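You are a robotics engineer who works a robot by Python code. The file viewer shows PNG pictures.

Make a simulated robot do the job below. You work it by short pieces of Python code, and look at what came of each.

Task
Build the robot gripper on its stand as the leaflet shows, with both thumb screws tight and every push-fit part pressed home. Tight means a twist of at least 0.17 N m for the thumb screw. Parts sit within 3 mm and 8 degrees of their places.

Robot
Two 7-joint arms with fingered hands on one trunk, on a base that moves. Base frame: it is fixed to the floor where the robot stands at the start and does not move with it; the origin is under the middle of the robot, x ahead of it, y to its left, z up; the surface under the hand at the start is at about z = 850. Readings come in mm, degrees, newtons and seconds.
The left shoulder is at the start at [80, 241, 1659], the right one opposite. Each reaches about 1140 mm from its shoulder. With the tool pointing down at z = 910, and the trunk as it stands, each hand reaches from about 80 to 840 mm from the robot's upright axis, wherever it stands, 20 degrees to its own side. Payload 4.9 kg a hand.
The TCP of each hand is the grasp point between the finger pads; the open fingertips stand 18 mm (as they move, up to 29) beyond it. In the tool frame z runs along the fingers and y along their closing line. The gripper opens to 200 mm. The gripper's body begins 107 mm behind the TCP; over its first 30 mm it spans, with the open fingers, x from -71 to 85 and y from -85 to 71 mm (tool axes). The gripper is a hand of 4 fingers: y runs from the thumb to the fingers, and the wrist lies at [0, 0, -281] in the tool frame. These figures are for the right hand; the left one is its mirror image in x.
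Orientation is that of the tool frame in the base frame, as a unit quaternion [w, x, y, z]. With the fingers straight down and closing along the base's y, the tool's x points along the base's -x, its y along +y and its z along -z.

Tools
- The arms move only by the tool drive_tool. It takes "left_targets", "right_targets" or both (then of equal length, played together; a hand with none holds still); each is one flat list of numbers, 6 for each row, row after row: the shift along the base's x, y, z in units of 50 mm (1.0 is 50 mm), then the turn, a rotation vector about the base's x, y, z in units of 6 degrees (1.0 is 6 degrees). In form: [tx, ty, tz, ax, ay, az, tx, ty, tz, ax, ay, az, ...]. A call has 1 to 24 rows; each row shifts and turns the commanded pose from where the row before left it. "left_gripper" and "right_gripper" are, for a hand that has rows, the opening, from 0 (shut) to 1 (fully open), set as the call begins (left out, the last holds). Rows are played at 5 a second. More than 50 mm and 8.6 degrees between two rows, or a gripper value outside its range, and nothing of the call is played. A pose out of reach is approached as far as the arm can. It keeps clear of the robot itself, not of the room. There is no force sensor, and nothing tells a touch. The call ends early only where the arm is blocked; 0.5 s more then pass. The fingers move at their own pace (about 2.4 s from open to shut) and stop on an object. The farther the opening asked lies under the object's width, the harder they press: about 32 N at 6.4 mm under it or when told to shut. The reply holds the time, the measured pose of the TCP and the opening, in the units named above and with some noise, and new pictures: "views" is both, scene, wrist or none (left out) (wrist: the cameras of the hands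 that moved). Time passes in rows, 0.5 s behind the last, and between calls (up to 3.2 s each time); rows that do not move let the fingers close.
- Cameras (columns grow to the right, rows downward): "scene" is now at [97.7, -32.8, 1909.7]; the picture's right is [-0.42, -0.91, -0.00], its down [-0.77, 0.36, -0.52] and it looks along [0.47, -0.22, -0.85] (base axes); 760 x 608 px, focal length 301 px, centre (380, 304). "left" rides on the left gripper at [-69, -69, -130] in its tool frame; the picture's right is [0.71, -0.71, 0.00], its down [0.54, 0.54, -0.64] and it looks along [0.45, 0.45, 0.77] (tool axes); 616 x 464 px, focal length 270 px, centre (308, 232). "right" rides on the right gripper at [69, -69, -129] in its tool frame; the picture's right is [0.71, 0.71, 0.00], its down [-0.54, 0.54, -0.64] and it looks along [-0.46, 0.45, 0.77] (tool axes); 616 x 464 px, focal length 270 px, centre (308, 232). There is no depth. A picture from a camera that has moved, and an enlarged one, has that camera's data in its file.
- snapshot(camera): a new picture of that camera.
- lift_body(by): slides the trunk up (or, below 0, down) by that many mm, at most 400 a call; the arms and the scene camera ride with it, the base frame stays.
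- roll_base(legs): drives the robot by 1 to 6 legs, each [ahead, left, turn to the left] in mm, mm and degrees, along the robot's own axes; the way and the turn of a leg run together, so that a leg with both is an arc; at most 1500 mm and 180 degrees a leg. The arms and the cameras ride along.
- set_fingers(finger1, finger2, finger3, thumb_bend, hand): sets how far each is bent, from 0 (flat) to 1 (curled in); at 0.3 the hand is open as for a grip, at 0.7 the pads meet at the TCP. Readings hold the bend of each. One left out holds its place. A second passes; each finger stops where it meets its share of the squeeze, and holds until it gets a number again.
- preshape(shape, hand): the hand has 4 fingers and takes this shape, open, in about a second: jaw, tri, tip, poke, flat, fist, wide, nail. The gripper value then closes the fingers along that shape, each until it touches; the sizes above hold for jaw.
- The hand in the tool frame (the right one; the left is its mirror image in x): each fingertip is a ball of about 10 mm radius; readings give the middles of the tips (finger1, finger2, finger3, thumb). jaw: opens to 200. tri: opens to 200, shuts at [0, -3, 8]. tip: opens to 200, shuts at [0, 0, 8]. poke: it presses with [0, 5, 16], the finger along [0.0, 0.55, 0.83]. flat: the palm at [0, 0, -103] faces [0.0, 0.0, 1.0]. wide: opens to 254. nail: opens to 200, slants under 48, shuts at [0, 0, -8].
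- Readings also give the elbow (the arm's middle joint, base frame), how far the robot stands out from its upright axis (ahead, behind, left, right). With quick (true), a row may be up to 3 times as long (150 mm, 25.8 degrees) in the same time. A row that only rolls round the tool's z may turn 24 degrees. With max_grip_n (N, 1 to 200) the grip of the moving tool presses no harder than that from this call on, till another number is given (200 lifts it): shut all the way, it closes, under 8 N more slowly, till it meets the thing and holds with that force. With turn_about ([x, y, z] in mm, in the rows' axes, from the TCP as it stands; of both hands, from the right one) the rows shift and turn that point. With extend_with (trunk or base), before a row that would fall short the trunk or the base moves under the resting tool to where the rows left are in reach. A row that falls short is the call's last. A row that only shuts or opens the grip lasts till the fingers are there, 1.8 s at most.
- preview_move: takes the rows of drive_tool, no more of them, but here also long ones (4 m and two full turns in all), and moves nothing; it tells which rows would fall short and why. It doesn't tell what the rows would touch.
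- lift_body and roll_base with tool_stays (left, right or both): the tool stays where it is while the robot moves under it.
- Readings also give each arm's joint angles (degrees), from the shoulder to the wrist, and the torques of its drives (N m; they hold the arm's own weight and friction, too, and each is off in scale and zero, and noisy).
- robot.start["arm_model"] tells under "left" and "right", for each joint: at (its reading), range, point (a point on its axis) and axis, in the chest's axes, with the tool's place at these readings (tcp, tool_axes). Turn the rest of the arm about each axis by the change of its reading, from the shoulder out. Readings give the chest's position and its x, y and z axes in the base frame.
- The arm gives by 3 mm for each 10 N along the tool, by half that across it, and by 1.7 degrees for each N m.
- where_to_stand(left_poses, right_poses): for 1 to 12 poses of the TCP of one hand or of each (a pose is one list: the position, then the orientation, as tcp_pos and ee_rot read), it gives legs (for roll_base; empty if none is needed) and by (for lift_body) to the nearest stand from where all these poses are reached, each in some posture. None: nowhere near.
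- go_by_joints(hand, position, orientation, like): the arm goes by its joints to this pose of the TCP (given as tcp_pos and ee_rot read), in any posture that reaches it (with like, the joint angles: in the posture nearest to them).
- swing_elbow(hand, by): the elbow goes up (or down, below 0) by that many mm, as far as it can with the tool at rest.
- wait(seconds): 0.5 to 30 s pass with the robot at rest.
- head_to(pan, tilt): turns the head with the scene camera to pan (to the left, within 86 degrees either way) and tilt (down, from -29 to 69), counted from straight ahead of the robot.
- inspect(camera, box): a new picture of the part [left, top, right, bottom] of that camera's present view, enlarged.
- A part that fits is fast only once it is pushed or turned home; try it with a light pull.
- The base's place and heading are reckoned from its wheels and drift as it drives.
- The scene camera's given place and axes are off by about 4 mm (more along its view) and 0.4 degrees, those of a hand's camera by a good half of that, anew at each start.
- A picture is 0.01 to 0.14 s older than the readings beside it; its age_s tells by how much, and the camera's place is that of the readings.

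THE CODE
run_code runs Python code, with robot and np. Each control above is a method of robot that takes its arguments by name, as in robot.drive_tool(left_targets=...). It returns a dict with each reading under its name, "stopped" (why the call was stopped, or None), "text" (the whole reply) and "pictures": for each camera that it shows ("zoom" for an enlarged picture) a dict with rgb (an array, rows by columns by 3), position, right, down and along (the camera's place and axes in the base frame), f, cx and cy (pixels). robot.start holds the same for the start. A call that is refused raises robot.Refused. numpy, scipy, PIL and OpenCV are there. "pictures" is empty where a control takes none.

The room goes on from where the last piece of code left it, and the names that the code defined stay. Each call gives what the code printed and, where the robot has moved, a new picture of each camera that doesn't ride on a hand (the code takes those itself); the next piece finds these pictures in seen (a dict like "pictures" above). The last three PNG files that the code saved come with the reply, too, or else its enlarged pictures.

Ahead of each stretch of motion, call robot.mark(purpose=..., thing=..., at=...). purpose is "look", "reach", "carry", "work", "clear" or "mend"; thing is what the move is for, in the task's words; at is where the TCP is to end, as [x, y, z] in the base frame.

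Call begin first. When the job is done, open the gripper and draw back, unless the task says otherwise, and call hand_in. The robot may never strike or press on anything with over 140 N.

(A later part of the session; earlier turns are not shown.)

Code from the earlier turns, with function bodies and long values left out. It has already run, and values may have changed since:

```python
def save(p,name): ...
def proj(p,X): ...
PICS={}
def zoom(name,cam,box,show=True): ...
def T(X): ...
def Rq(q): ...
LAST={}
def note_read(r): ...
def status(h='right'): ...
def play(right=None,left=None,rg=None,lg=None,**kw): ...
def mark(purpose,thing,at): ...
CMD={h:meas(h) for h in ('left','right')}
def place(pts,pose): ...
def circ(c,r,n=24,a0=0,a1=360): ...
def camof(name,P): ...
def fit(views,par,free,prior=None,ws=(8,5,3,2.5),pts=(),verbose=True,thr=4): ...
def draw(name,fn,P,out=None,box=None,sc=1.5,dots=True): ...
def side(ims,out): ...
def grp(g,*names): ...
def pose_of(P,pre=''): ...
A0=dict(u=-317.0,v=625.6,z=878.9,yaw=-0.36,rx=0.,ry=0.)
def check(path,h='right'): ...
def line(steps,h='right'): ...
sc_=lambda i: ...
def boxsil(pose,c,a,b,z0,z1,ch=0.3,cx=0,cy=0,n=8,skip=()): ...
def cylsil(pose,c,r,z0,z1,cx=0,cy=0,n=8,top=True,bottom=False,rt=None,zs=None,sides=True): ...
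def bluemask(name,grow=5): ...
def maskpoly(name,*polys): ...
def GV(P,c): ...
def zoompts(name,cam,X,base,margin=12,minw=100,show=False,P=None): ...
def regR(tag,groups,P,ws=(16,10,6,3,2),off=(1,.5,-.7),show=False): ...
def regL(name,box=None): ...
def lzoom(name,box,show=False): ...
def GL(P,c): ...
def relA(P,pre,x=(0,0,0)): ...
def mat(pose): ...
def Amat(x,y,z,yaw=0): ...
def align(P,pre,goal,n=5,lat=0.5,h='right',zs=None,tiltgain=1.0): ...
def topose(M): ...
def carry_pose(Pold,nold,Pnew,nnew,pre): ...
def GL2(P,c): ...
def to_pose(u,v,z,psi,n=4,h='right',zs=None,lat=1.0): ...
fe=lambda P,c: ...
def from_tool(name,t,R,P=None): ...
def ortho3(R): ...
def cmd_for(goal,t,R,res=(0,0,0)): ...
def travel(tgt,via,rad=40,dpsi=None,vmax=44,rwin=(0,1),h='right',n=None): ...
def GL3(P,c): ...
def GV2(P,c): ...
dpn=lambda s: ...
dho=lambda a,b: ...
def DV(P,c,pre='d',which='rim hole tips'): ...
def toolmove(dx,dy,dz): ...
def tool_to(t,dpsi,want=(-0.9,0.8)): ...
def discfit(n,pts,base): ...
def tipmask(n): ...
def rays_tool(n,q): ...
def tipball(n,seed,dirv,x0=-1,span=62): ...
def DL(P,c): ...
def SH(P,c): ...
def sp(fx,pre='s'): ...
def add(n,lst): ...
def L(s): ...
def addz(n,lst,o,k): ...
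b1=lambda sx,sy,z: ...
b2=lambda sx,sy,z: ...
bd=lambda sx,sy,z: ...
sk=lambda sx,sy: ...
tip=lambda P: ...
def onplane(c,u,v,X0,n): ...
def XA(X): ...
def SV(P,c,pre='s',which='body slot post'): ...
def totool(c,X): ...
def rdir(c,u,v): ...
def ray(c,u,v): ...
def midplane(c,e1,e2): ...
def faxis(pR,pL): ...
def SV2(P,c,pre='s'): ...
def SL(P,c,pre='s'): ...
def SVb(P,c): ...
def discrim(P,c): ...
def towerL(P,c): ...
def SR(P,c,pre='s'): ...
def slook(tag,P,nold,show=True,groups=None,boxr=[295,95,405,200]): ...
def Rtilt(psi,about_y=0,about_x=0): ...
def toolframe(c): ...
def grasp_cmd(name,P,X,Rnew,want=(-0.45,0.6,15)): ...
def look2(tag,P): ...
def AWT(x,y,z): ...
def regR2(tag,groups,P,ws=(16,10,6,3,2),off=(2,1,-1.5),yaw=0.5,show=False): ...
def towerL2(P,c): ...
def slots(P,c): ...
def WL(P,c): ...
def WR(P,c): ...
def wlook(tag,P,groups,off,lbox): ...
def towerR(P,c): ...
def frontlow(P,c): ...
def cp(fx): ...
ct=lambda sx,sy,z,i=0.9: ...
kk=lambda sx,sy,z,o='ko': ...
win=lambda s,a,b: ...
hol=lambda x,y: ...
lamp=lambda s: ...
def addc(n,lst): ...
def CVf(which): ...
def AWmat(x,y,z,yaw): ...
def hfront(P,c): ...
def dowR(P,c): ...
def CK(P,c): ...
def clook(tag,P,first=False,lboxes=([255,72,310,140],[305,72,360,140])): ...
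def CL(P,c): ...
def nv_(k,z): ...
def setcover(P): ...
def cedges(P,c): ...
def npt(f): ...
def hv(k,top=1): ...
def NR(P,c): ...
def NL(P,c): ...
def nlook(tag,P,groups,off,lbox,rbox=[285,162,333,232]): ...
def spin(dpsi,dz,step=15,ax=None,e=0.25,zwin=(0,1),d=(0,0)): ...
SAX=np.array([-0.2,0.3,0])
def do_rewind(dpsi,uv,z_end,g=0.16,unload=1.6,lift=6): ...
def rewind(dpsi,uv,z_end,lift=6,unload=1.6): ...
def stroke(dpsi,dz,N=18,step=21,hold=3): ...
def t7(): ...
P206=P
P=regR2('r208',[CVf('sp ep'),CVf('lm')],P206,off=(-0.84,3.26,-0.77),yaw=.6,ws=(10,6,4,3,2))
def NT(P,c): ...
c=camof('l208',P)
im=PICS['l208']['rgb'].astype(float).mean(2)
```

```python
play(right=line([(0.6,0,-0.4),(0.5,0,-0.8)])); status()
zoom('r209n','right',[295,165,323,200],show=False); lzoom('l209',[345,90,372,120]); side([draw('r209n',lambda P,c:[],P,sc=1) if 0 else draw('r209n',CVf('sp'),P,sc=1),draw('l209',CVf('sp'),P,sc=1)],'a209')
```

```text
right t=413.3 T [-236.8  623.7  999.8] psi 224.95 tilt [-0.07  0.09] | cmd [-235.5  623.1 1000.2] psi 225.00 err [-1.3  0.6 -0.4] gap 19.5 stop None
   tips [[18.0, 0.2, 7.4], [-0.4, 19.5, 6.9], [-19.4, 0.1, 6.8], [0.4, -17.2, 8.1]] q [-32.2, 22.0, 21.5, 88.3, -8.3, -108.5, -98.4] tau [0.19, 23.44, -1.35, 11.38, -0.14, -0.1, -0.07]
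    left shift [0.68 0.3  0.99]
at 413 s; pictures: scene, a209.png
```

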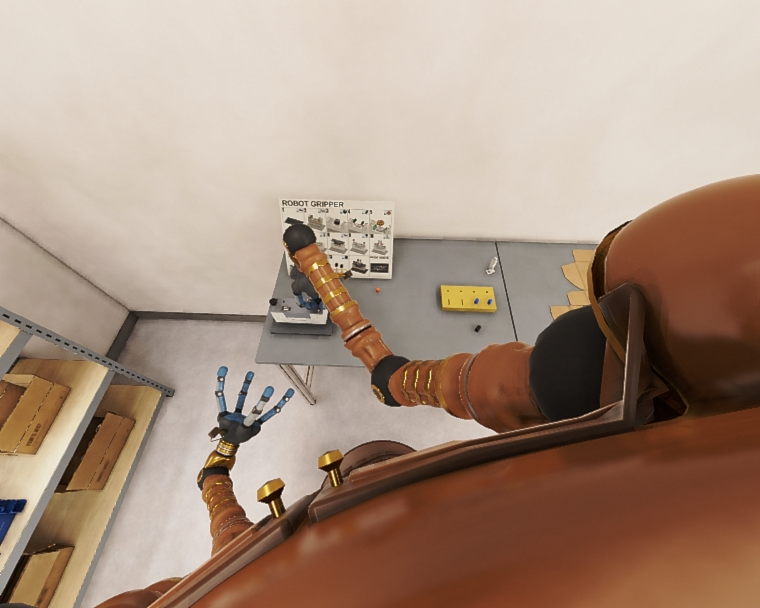

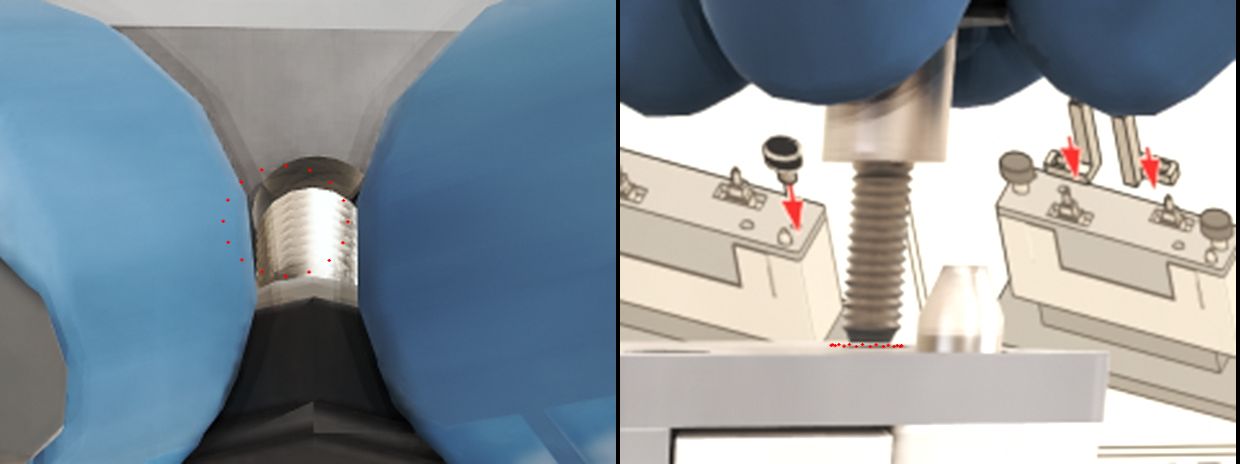

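```python
play(right=line([(0,0,-1),(0,0,-1.5),(0,0,-2),(0,0,-2)])); status()
tq=LAST['right_joint torques']
if tq[3]>10.5:
    play(right=line([(0,0,-2),(0,0,-2),(0,0,-1.5),(0,0,-1)])); status()
lzoom('l210',[345,90,372,120],show=True); zoom('r210','right',[270,160,350,240])
```

```text
right t=414.5 T [-237.6  622.4  992.7] psi 224.95 tilt [-0.13  0.19] | cmd [-235.5  623.1  993.7] psi 225.00 err [-2.1 -0.7 -1. ] gap 19.5 stop None
   tips [[18.0, 0.2, 7.4], [-0.4, 19.5, 6.9], [-19.4, 0.1, 6.8], [0.4, -17.2, 8.1]] q [-32.1, 21.8, 21.4, 87.7, -8.1, -107.7, -98.3] tau [-0.29, 23.17, -1.24, 11.9, -0.18, -0.21, -0.02]
right t=415.4 T [-236.9  622.2  988.2] psi 224.95 tilt [-0.07  0.09] | cmd [-235.5  623.1  987.2] psi 225.00 err [-1.4 -0.9  1. ] gap 19.1 stop None
   tips [[18.0, 0.2, 7.4], [-0.4, 19.5, 6.9], [-19.4, 0.1, 6.8], [0.4, -17.2, 8.1]] q [-32.1, 21.7, 21.4, 87.0, -8.1, -107.0, -98.2] tau [-0.17, 23.29, -1.94, 11.75, -0.03, 0.0, -0.01]
    left shift [0.63 0.37 0.99]
at 415 s; pictures: scene, l210.png, r210.png
```

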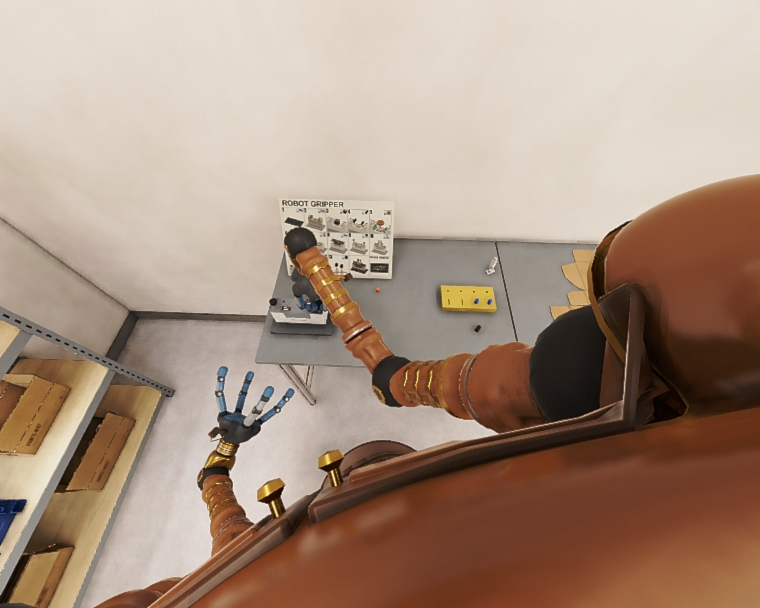

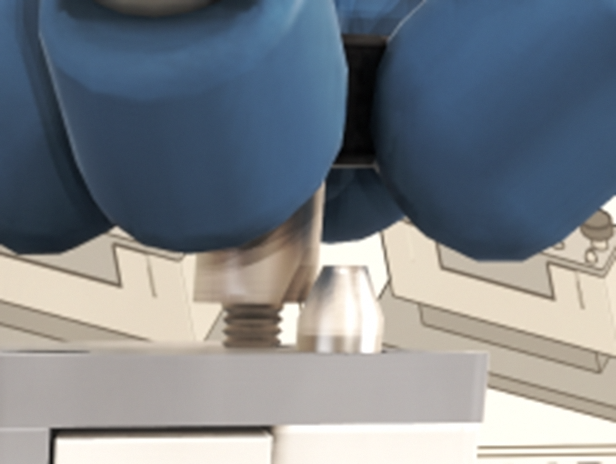

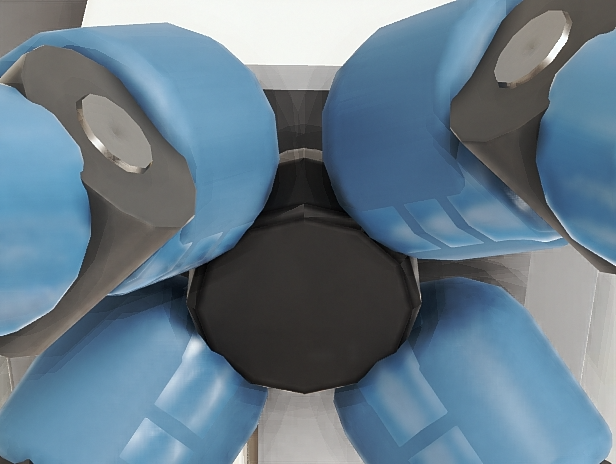

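```python
UV2=(T(CMD['right'][0]+CMD['right'][1]@SAX))[:2]; print(UV2)
path=spin(-270,-0.7,step=21,e=0.2); 
path=[(p+np.array([0,0,-1.4*min(1,(i+1)/4)]),R) for i,(p,R) in enumerate(path)]; check(path)
play(right=path); status()
lzoom('l211',[345,90,372,120],show=True); zoom('r211','right',[270,160,350,240])
```

```text
[-235.85355339  623.02928932]
rows 16 q end [-63.  42.  78.  87. -41. -95. 147.] min margin [ 44.  82.  69.  60. 123.   8.  25.] max step 18.7 leaf 113.8
right t=419.0 T [-238.4  622.6  986. ] psi 314.82 tilt [-0.21  0.15] | cmd [-235.9  623.4  985.1] psi 315.00 err [-2.5 -0.8  0.9] gap 19.5 stop None
   tips [[18.0, 0.2, 7.4], [-0.4, 19.5, 6.9], [-19.0, -0.8, 7.0], [0.3, -18.4, 8.7]] q [-63.4, 42.0, 78.5, 86.8, -40.9, -94.9, 146.3] tau [0.26, 19.61, -7.43, 6.88, -1.02, -0.94, 0.01]
    left shift [1.16 0.37 1.  ]
at 419 s; pictures: scene, l211.png, r211.png
```

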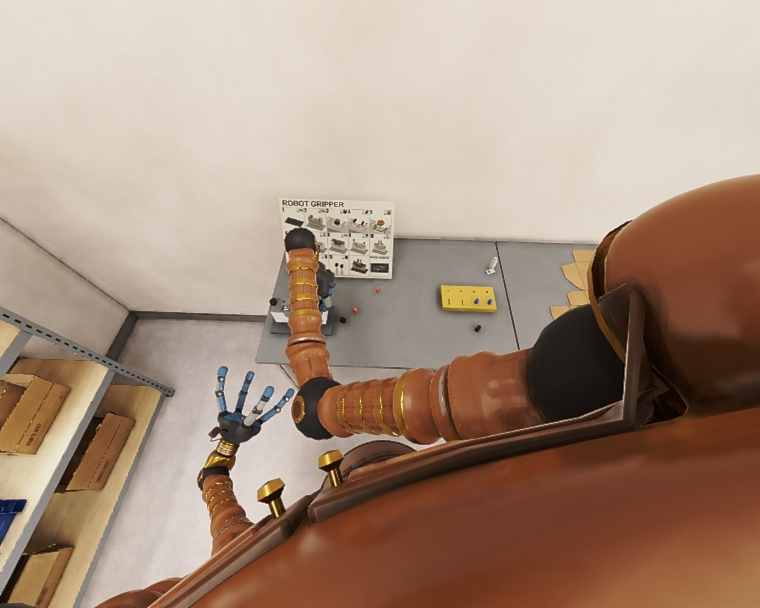

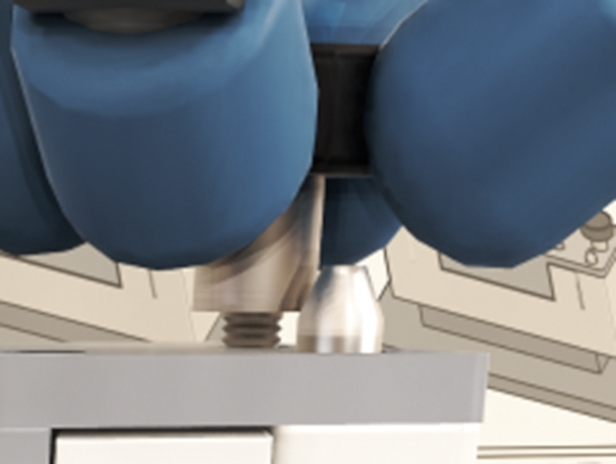

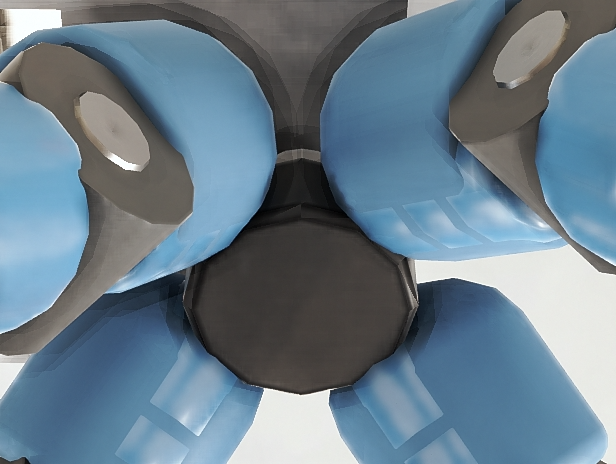

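```python
path=rewind(330,UV2,987.1,unload=1.2); check(path); play(right=path,rg=0.16); status()
zoom('r212a','right',[270,160,350,240])
r=stroke(-345,-1.1)
lzoom('l212',[345,90,372,120],show=True); zoom('r212','right',[270,160,350,240])
```

```text
rows 20 q end [ -24.   21.   10.   87.   -4. -107. -155.] min margin [ 44.  82.  69.  60. 123.   7.  17.] max step 21.6 leaf 116.8
right t=423.3 T [-236.1  622.8  986.6] psi 284.91 tilt [-0.14 -0.31] | cmd [-235.7  623.4  987.1] psi 285.00 err [-0.3 -0.6 -0.5] gap 32.3 stop None
   tips [[26.5, 0.7, 8.3], [0.1, 25.9, 8.0], [-26.1, 0.2, 8.7], [-0.7, -26.1, 8.6]] q [-23.1, 21.0, 9.3, 86.6, -3.3, -107.4, -154.5] tau [-0.08, 24.22, 0.08, 11.68, -0.22, -0.08, 0.03]
rows 23 q end [-63.  42.  79.  87. -42. -95. 161.] min margin [ 44.  82.  68.  60. 122.   8.  11.] max step 18.9 leaf 113.7
right t=428.7 T [-239.3  623.   986.1] psi 299.59 tilt [-0.14 -0.08] | cmd [-235.8  623.4  986. ] psi 300.00 err [-3.5 -0.3  0.1] gap 18.1 stop None
   tips [[17.5, 0.4, 7.5], [-0.6, 18.8, 8.8], [-19.1, -0.6, 8.0], [0.6, -18.8, 7.8]] q [-63.9, 43.9, 81.0, 86.8, -43.1, -93.7, 160.0] tau [1.23, 21.11, -9.46, 9.17, -1.11, -0.37, -0.05]
    left shift [ 2.39 -0.34  1.  ]
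at 429 s; pictures: scene, r212a.png, l212.png, r212.png
```

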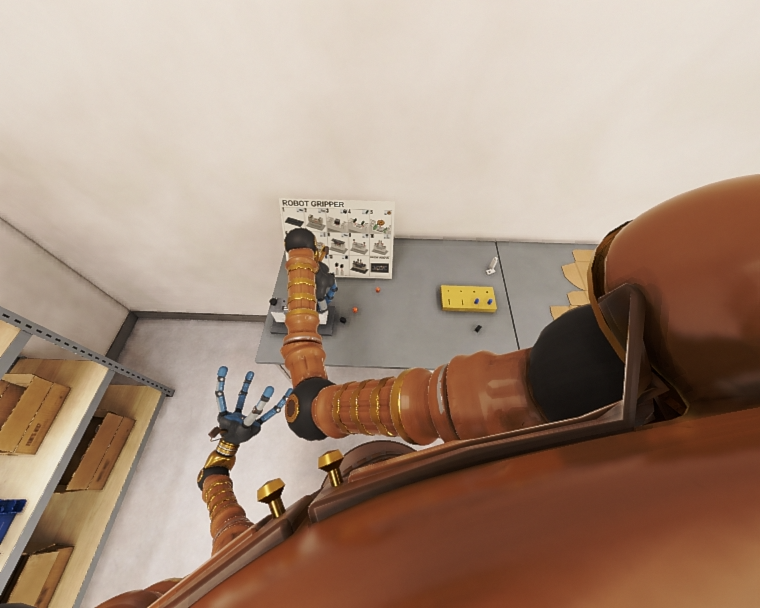

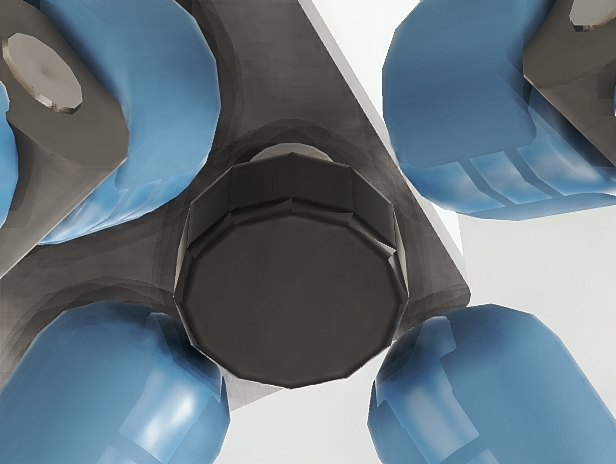

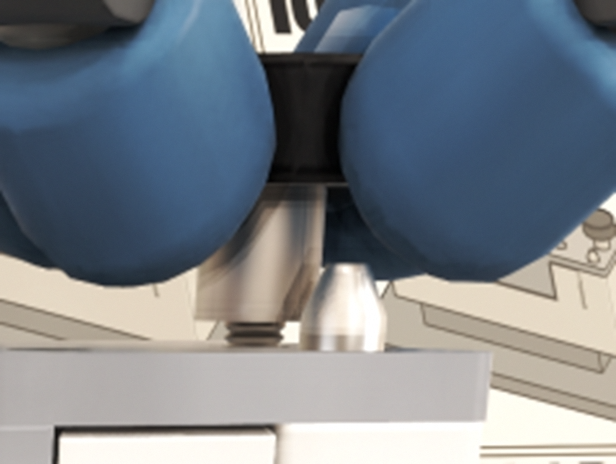

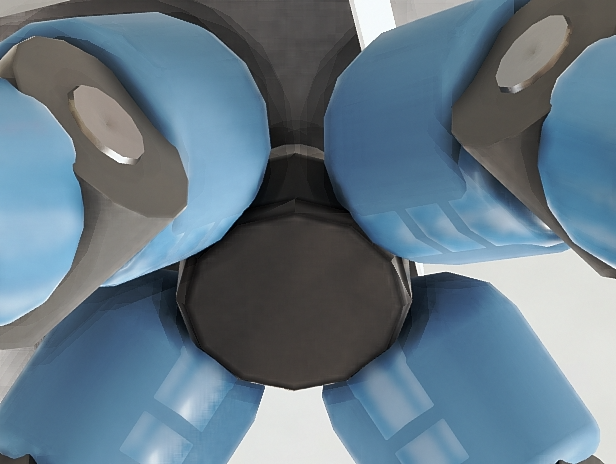

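```python
def stroke(dpsi,dz,N=18,step=21,hold=3,d=(0,0)):
    path=[CMD['right']]*hold+spin(dpsi,dz,step=step,e=0.18,d=d)
    r=play(right=path,rg=0,max_grip_n=N); status(); return r
UV2b=UV2+np.array([-0.3,0])
play(right=rewind(345,UV2b,987.7,unload=0),rg=0.16); status()
r=stroke(-345,-1.1,d=(-1.3,0))
lzoom('l213a',[345,90,372,120],show=True)
play(right=rewind(345,UV2b,987.4,unload=0),rg=0.16); status()
r=stroke(-345,-1.1,d=(-1.3,0))
lzoom('l213',[345,90,372,120],show=True); zoom('r213','right',[270,160,350,240])
```

```text
right t=434.1 T [-238.6  622.9  986.9] psi 285.07 tilt [ 0.22 -0.35] | cmd [-236.   623.4  987.7] psi 285.00 err [-2.5 -0.5 -0.8] gap 32.7 stop None
   tips [[25.7, -0.4, 8.4], [0.4, 26.6, 7.8], [-26.1, -0.2, 8.4], [0.4, -26.0, 7.8]] q [-22.4, 21.1, 8.3, 86.5, -3.1, -107.5, -154.2] tau [-0.15, 23.53, -0.05, 12.03, -0.12, -0.1, -0.04]
right t=439.7 T [-237.2  623.3  985.1] psi 299.59 tilt [ 0.15 -0.29] | cmd [-237.4  623.4  986.6] psi 300.00 err [ 0.2 -0.1 -1.5] gap 21.8 stop None
   tips [[17.6, -0.1, 6.9], [1.2, 19.7, 8.1], [-19.5, -0.3, 7.4], [-0.5, -18.3, 7.0]] q [-63.5, 43.3, 80.0, 86.2, -42.7, -94.1, 160.6] tau [-1.51, 24.85, -11.39, 7.17, 0.73, -0.12, 0.03]
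    left shift [-0.17  1.    0.99]
right t=445.1 T [-237.5  623.8  986.4] psi 284.91 tilt [ 0.1  -0.05] | cmd [-236.   623.4  987.4] psi 285.00 err [-1.4  0.4 -1. ] gap 33.8 stop None
   tips [[24.4, 0.1, 7.8], [0.7, 25.3, 7.7], [-25.0, -0.4, 8.4], [0.2, -25.6, 6.9]] q [-22.8, 21.0, 9.0, 86.5, -3.3, -107.1, -154.5] tau [0.35, 24.28, -0.47, 11.95, -0.19, -0.02, -0.06]
right t=451.0 T [-239.4  624.3  985.3] psi 299.59 tilt [ 0.04 -0.25] | cmd [-237.4  623.4  986.3] psi 300.00 err [-2.  1. -1.] gap 19.1 stop None
   tips [[17.2, -0.8, 7.4], [-0.3, 20.0, 8.5], [-19.3, 0.7, 7.6], [-0.4, -17.4, 7.4]] q [-63.0, 43.1, 79.3, 85.9, -42.3, -94.4, 161.0] tau [-1.91, 23.71, -9.69, 6.66, 0.52, -0.37, -0.04]
    left shift [-0.61  0.44  1.  ]
at 451 s; pictures: scene, l213a.png, l213.png, r213.png
```

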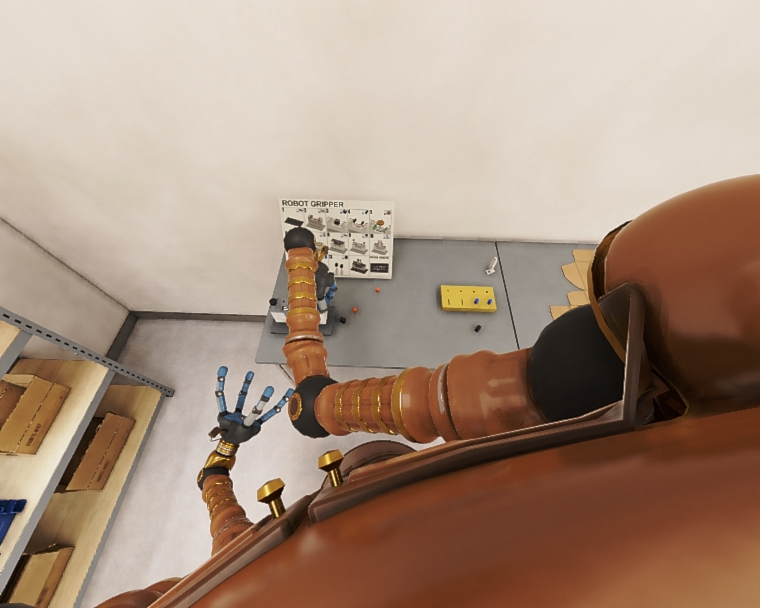

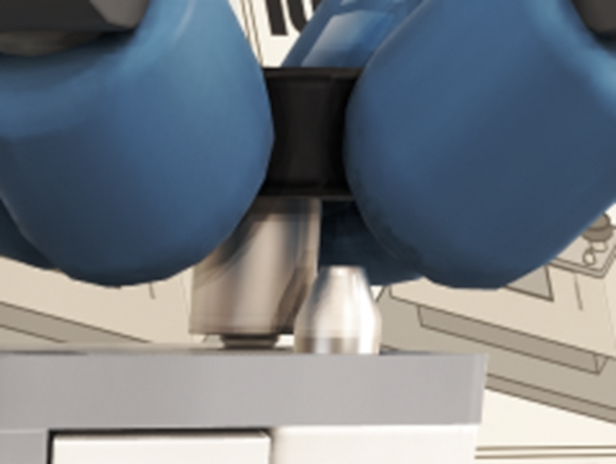

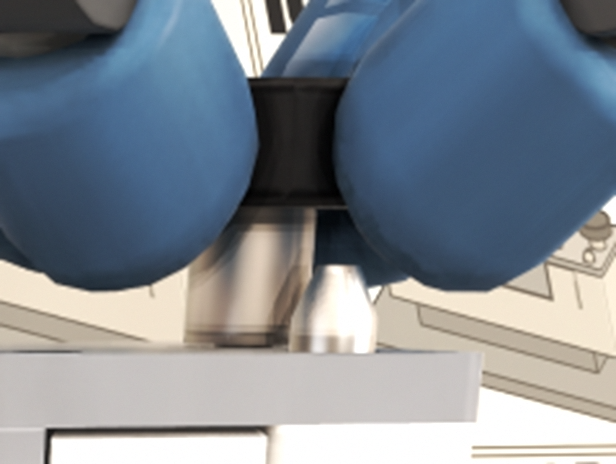

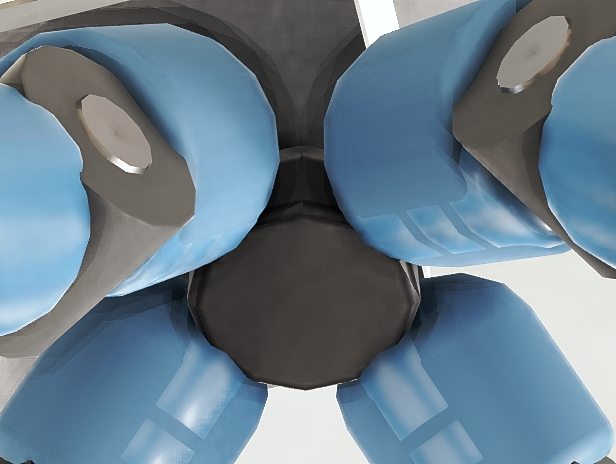

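```python
play(right=rewind(345,UV2+[-0.4,0],987.0,unload=0),rg=0.16); status()
r=stroke(-170,-2.2,N=24,step=18,d=(-0.3,0))
for i in range(6):
    if t7()>0.07: break
    r=play(right=spin(-22,-0.1,step=12)); status()
lzoom('l214',[345,90,372,120],show=True); zoom('r214','right',[270,160,350,240])
```

```text
right t=456.5 T [-237.9  625.5  985.6] psi 284.98 tilt [-0.14 -0.31] | cmd [-236.1  623.4  987. ] psi 285.00 err [-1.7  2.1 -1.4] gap 33.4 stop None
   tips [[25.2, 0.2, 8.0], [-0.7, 25.8, 7.9], [-25.3, -0.6, 7.8], [-0.4, -25.7, 7.4]] q [-22.6, 21.2, 8.8, 86.1, -3.0, -107.1, -154.5] tau [0.07, 24.32, 0.17, 11.36, -0.22, -0.16, 0.02]
right t=460.6 T [-238.7  622.2  984.8] psi 114.73 tilt [-0.08 -0.22] | cmd [-236.6  622.7  984.8] psi 115.00 err [-2.1 -0.4  0. ] gap 19.7 stop None
   tips [[18.0, -1.3, 7.0], [-0.2, 20.2, 7.4], [-18.4, -0.7, 7.7], [0.2, -16.8, 7.1]] q [-44.5, 24.9, 39.5, 86.1, -15.9, -105.2, 5.6] tau [1.4, 22.21, -3.16, 11.49, -0.55, 0.71, -0.02]
right t=461.5 T [-239.   622.   985.6] psi 92.76 tilt [ 0.14 -0.21] | cmd [-236.7  622.7  984.7] psi 93.00 err [-2.3 -0.7  0.9] gap 19.6 stop None
   tips [[17.9, -0.7, 8.2], [-0.2, 20.2, 7.4], [-18.4, -0.7, 7.7], [0.2, -16.8, 7.1]] q [-47.1, 25.9, 43.4, 86.1, -18.0, -104.8, 26.1] tau [2.47, 22.59, -2.9, 11.3, -1.01, 0.94, 0.17]
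    left shift [-1.82 -0.03  1.  ]
at 461 s; pictures: scene, l214.png, r214.png
```

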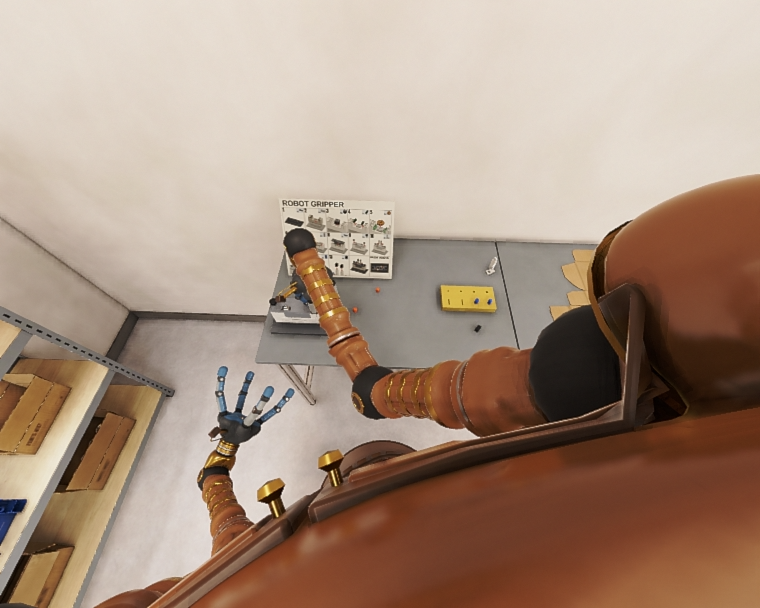

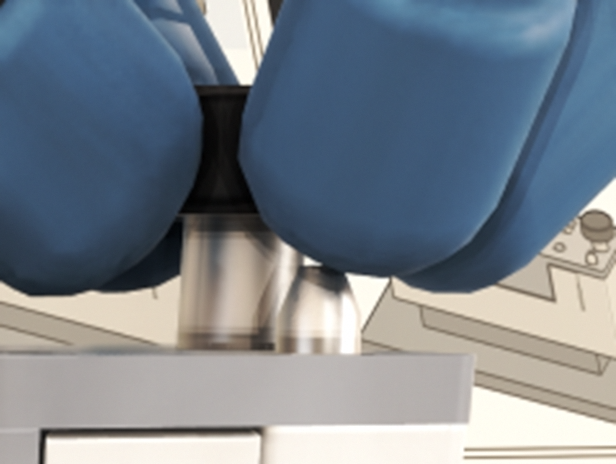

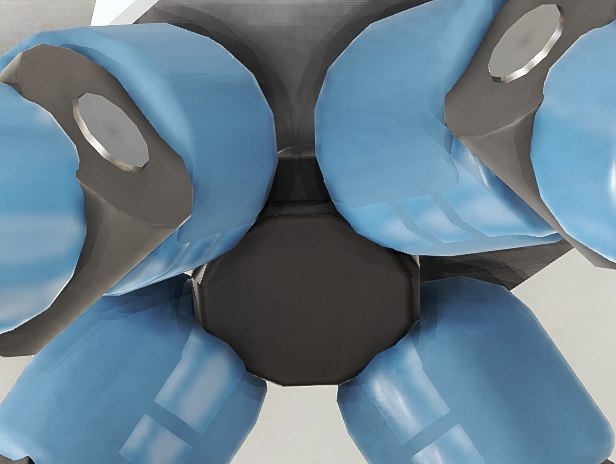

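```python
mark('mend','thumb screw',(-237,623.5,988.2))
play(right=line([(0,0,0.5),(-0.2,0.3,1.5),(-0.2,0.3,1.5)]),rg=0.16); status()
lzoom('l215',[345,90,372,120],show=True); zoom('r215','right',[270,160,350,240])
```

```text
right t=463.2 T [-239.   624.2  986.6] psi 92.76 tilt [0.06 0.1 ] | cmd [-237.1  623.3  988.2] psi 93.00 err [-1.9  0.9 -1.6] gap 32.7 stop None
   tips [[25.3, -0.5, 7.8], [0.2, 26.1, 7.9], [-24.4, -0.3, 7.6], [-0.1, -26.2, 8.0]] q [-47.9, 26.3, 44.8, 86.3, -18.8, -104.6, 25.5] tau [-0.28, 22.35, -4.6, 11.23, -0.23, -0.27, -0.05]
    left shift [-1.38  0.    1.  ]
at 463 s; pictures: scene, l215.png, r215.png
```

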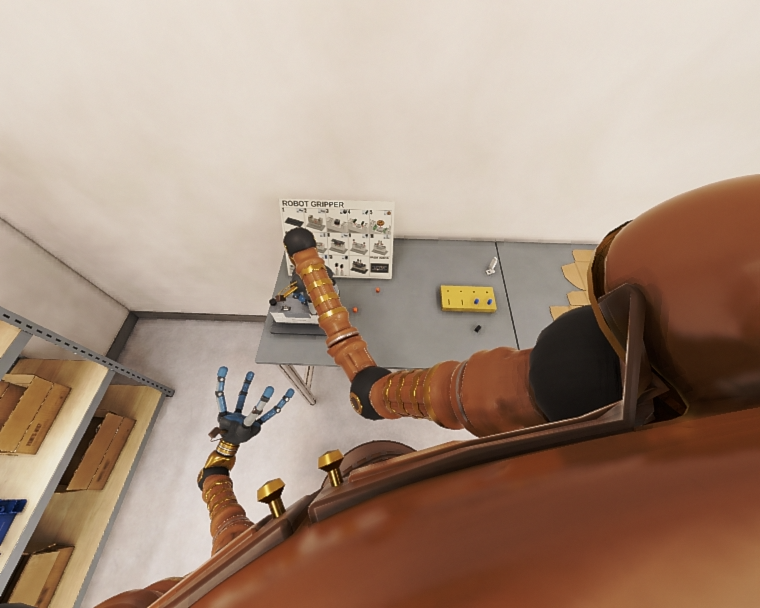

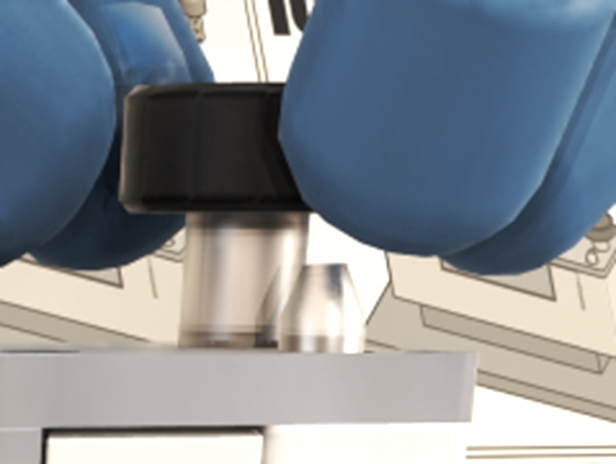

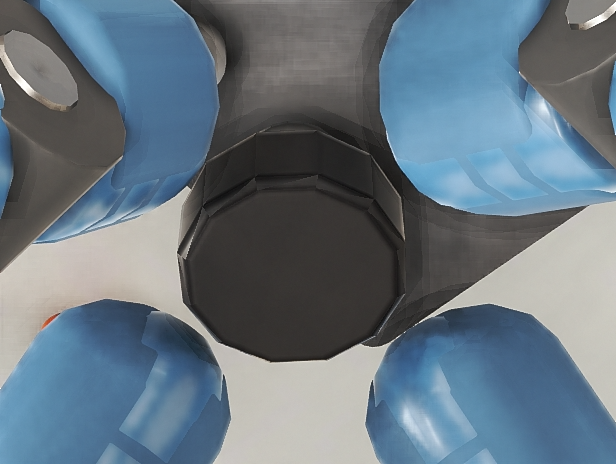

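```python
mark('work','thumb screw',(-237,622.7,988))
play(right=line([(0,-0.6,0),(0,0,0),(0,0,0)]),rg=0,max_grip_n=24); status()
for i in range(4):
    r=play(right=spin(-20,-0.15,step=11)); status()
    if t7()>0.12: break
lzoom('l216',[345,90,372,120],show=True); zoom('r216','right',[270,160,350,240])
```

```text
right t=465.5 T [-239.2  623.7  986.2] psi 92.76 tilt [0.16 0.04] | cmd [-237.1  622.7  988.2] psi 93.00 err [-2.1  1.  -2. ] gap 21.4 stop None
   tips [[18.7, 0.5, 8.0], [0.3, 18.7, 6.4], [-19.2, 0.0, 8.3], [0.3, -19.1, 6.4]] q [-48.0, 26.3, 44.7, 86.4, -18.9, -104.7, 25.7] tau [-0.79, 24.65, -5.54, 13.01, 0.07, -0.31, -0.07]
right t=466.3 T [-239.   623.9  986.8] psi 72.79 tilt [ 0.03 -0.32] | cmd [-237.2  622.8  988. ] psi 73.00 err [-1.8  1.1 -1.2] gap 21.4 stop None
   tips [[18.8, -2.9, 6.4], [3.7, 17.7, 7.3], [-19.0, 2.0, 7.5], [0.3, -19.1, 6.4]] q [-50.1, 27.6, 48.6, 86.1, -20.9, -104.3, 43.8] tau [-0.58, 25.35, -6.16, 12.96, 0.26, 0.52, 0.06]
right t=467.1 T [-238.6  623.3  985.4] psi 52.88 tilt [ 0.23 -0.1 ] | cmd [-237.3  622.9  987.9] psi 53.00 err [-1.3  0.4 -2.5] gap 21.4 stop None
   tips [[18.8, -2.9, 6.4], [3.7, 17.7, 7.3], [-19.0, 2.0, 7.5], [0.3, -19.1, 6.4]] q [-52.5, 28.8, 52.4, 86.3, -23.2, -103.6, 62.0] tau [-0.3, 25.21, -7.06, 12.54, 0.19, 0.51, 0.17]
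    left shift [-3.49 -2.74  0.98]
at 467 s; pictures: scene, l216.png, r216.png
```

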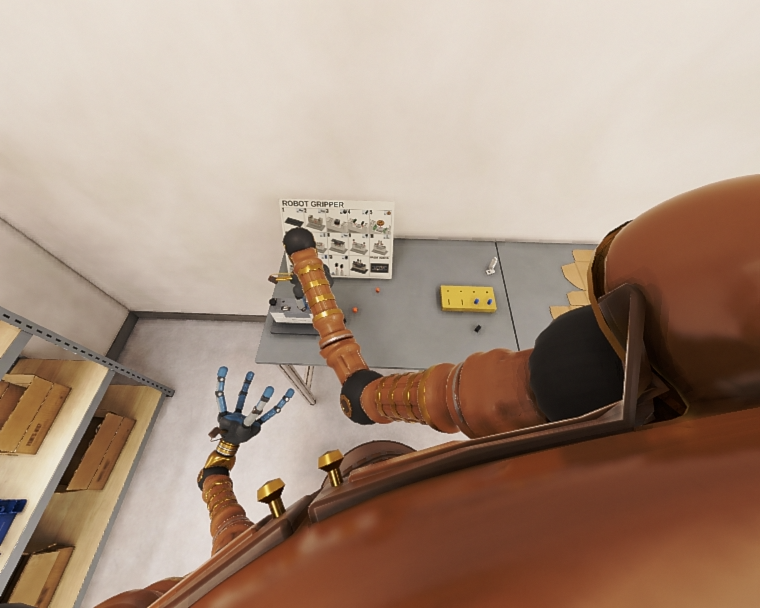

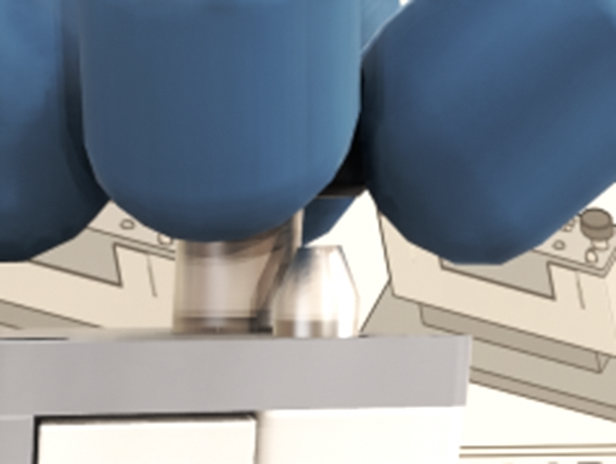

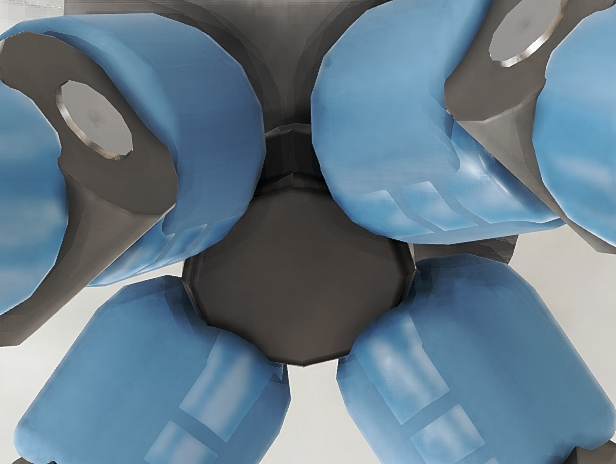

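```python
zoom('l217a','left',[225,95,400,215]); zoom('l217b','left',[330,150,396,200]); save(PICS['l186f'],'l186f.png')
```

```text
at 467 s; pictures: l217a.png, l217b.png, l186f.png
```

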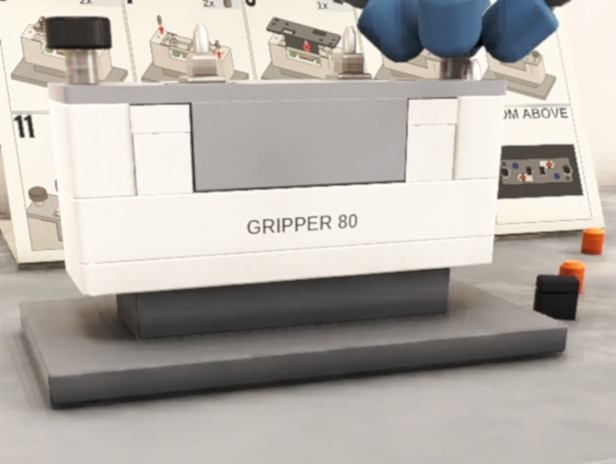

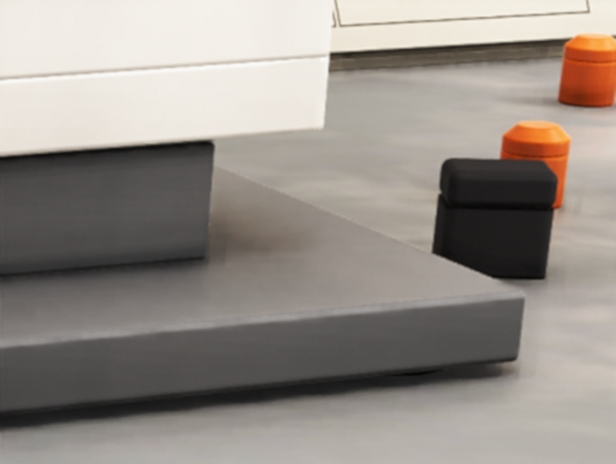

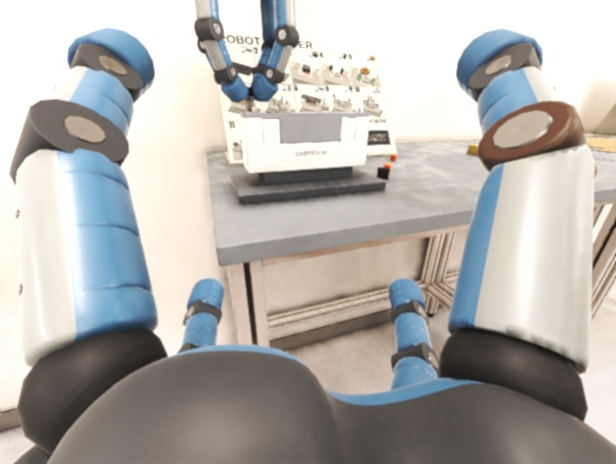

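```python
play(right=line([(0,0,-1.2),(0,0,-1.5),(0,0,-1.2),(0,0,-0.6)])); status()
lzoom('l218',[345,90,372,120],show=True); zoom('l218b','left',[330,150,396,200]); zoom('r218','right',[270,160,350,240])
```

```text
right t=468.0 T [-238.3  623.8  984.9] psi 53.02 tilt [ 0.24 -0.1 ] | cmd [-237.3  622.9  983.4] psi 53.00 err [-1.   0.9  1.5] gap 21.4 stop None
   tips [[18.2, -0.3, 7.3], [1.2, 18.2, 6.8], [-19.1, 0.4, 7.1], [0.3, -19.1, 6.4]] q [-52.3, 28.8, 52.3, 85.8, -23.2, -103.3, 61.9] tau [0.05, 23.84, -6.07, 10.15, 0.41, 1.01, 0.19]
    left shift [-4.27  1.02  1.  ]
at 468 s; pictures: scene, l218.png, l218b.png, r218.png
```

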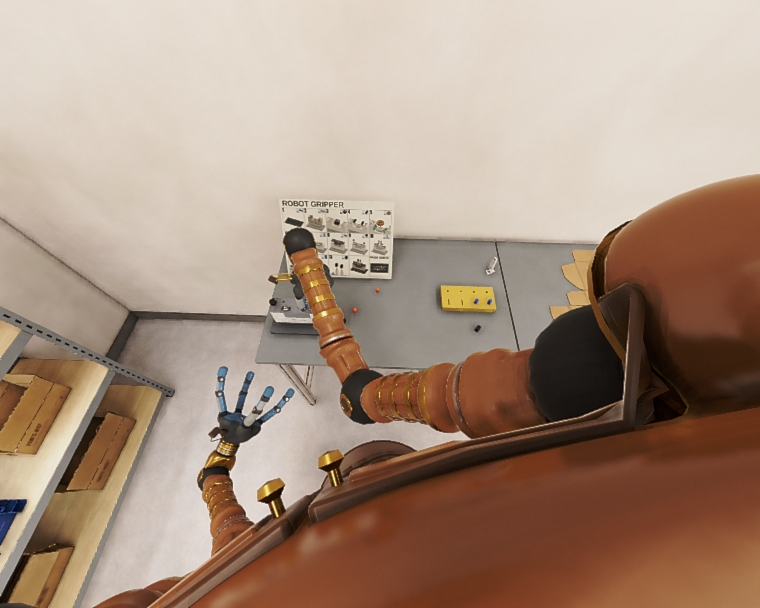

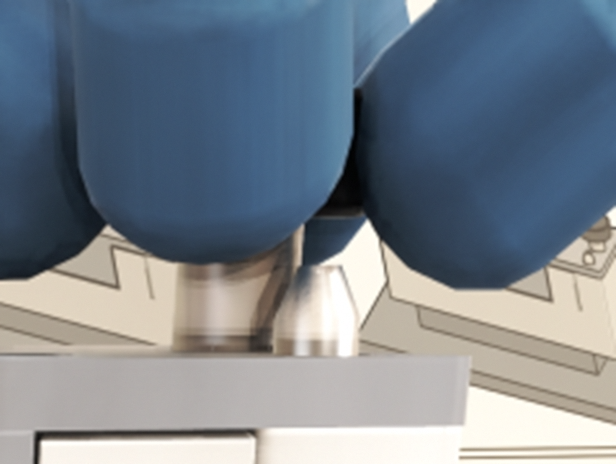

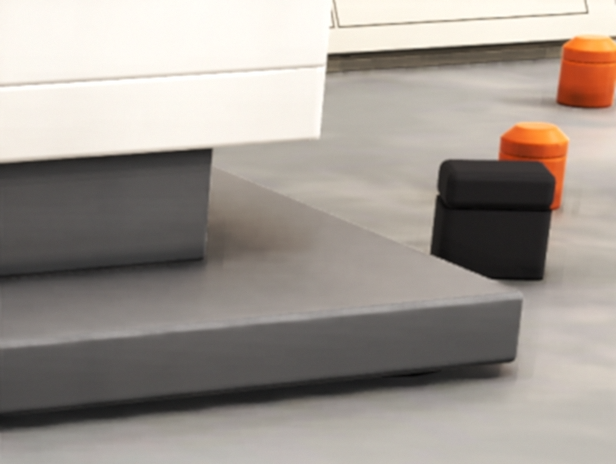

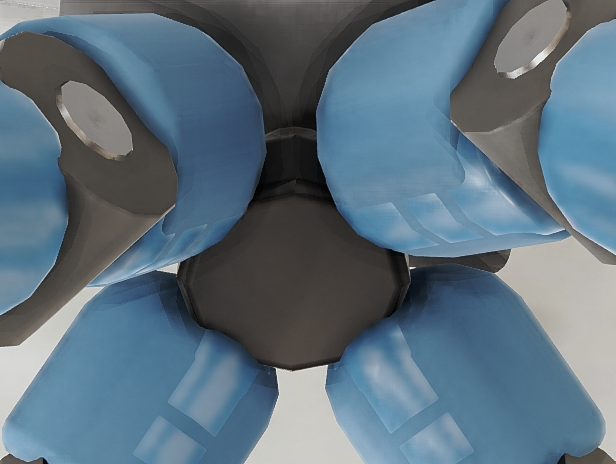

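```python
r=play(right=spin(-16,-0.4,step=8.4)); status(); tt7=[t7()]
for i in range(2):
    r=robot.wait(seconds=0.5); note_read(r); tt7.append(r['right_joint torques'][6])
print(tt7)
lzoom('l219',[345,90,372,120],show=True); zoom('l219b','left',[330,150,396,200]); zoom('r219','right',[270,160,350,240])
```

```text
right t=468.8 T [-238.3  623.6  984.7] psi 37.56 tilt [ 0.38 -0.17] | cmd [-237.3  623.   983. ] psi 37.00 err [-1.   0.6  1.7] gap 21.5 stop None
   tips [[18.2, -0.3, 7.3], [1.2, 18.2, 6.8], [-19.1, 0.4, 7.1], [0.3, -19.1, 6.4]] q [-54.7, 30.8, 57.0, 85.7, -26.2, -102.6, 75.2] tau [-0.85, 22.87, -6.16, 9.3, 0.68, 0.9, 0.38]
[0.38, 0.34, 0.37]
    left shift [-3.73  1.07  1.  ]
at 470 s; pictures: scene, l219.png, l219b.png, r219.png
```

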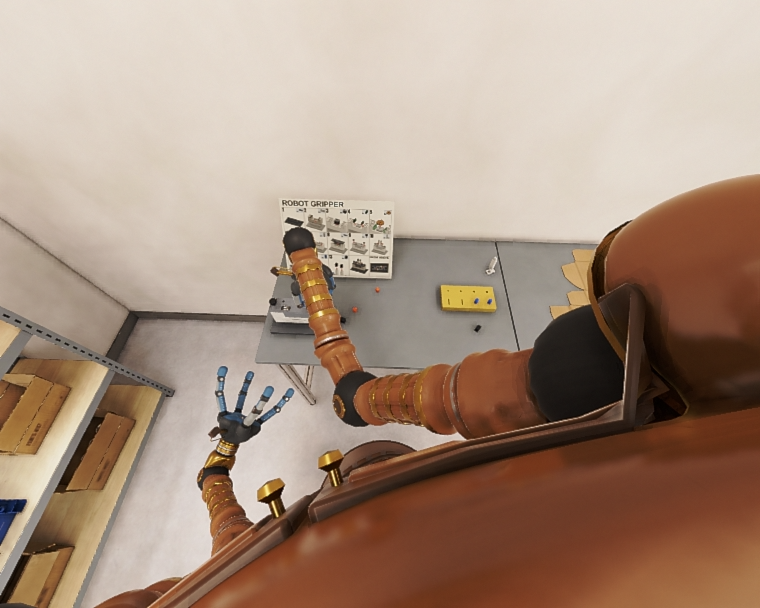

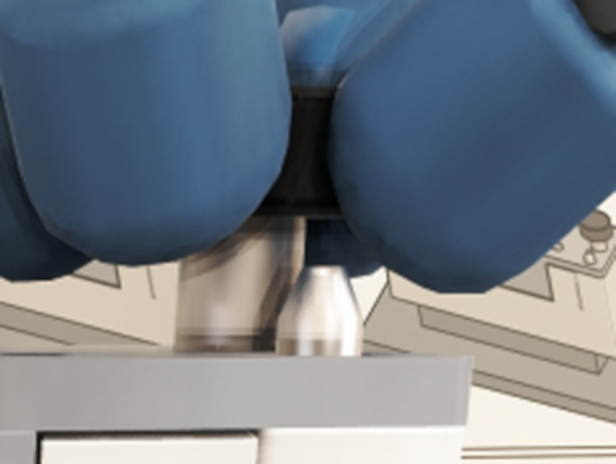

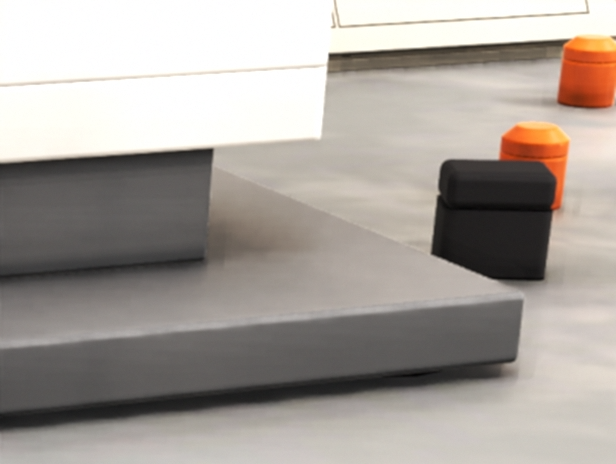

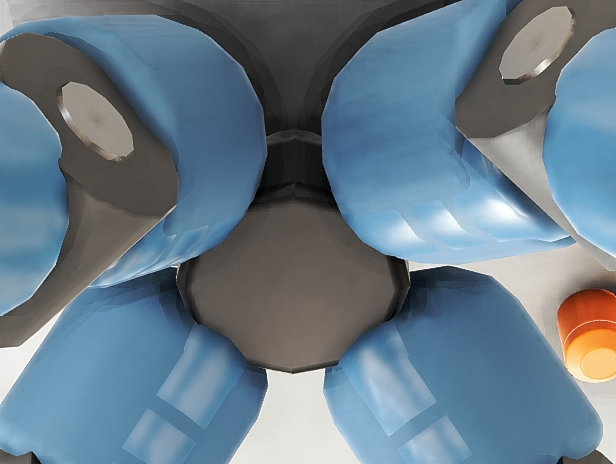

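```python
for n in ['r116f','r164f','r168','r168z','r119f','r134f','s117']:
    c=PICS[n]; print(n,c['rgb'].shape,round(c['f']),T(np.array(c['position'])).round(0))
from PIL import Image
def montage(names,out,cols=2):
    ims=[Image.fromarray(np.uint8(PICS[n]['rgb'])).resize((616,464)) for n in names]; rows=(len(ims)+cols-1)//cols
    M=Image.new('RGB',(616*cols,464*rows))
    for i,im in enumerate(ims): M.paste(im,(616*(i%cols),464*(i//cols)))
    M.save(out+'.png')
montage(['r116f','r164f','r168z','r119f','r134f','s117'],'m220')
zoom('s220','scene',[280,245,395,285]); zoom('s220b','scene',[292,272,322,296])
```

```text
r116f (464, 616, 3) 1792 [-386.  554. 1143.]
r164f (464, 616, 3) 1930 [-389.  506. 1117.]
r168 (464, 616, 3) 270 [-298.  624. 1137.]
r168z (464, 616, 3) 1140 [-298.  624. 1137.]
r119f (464, 616, 3) 1140 [ 314.  662. 1036.]
r134f (464, 616, 3) 1140 [ 368.  660. 1029.]
s117 (608, 760, 3) 2540 [ -21.  100. 1840.]
at 470 s; pictures: m220.png, s220.png, s220b.png
```

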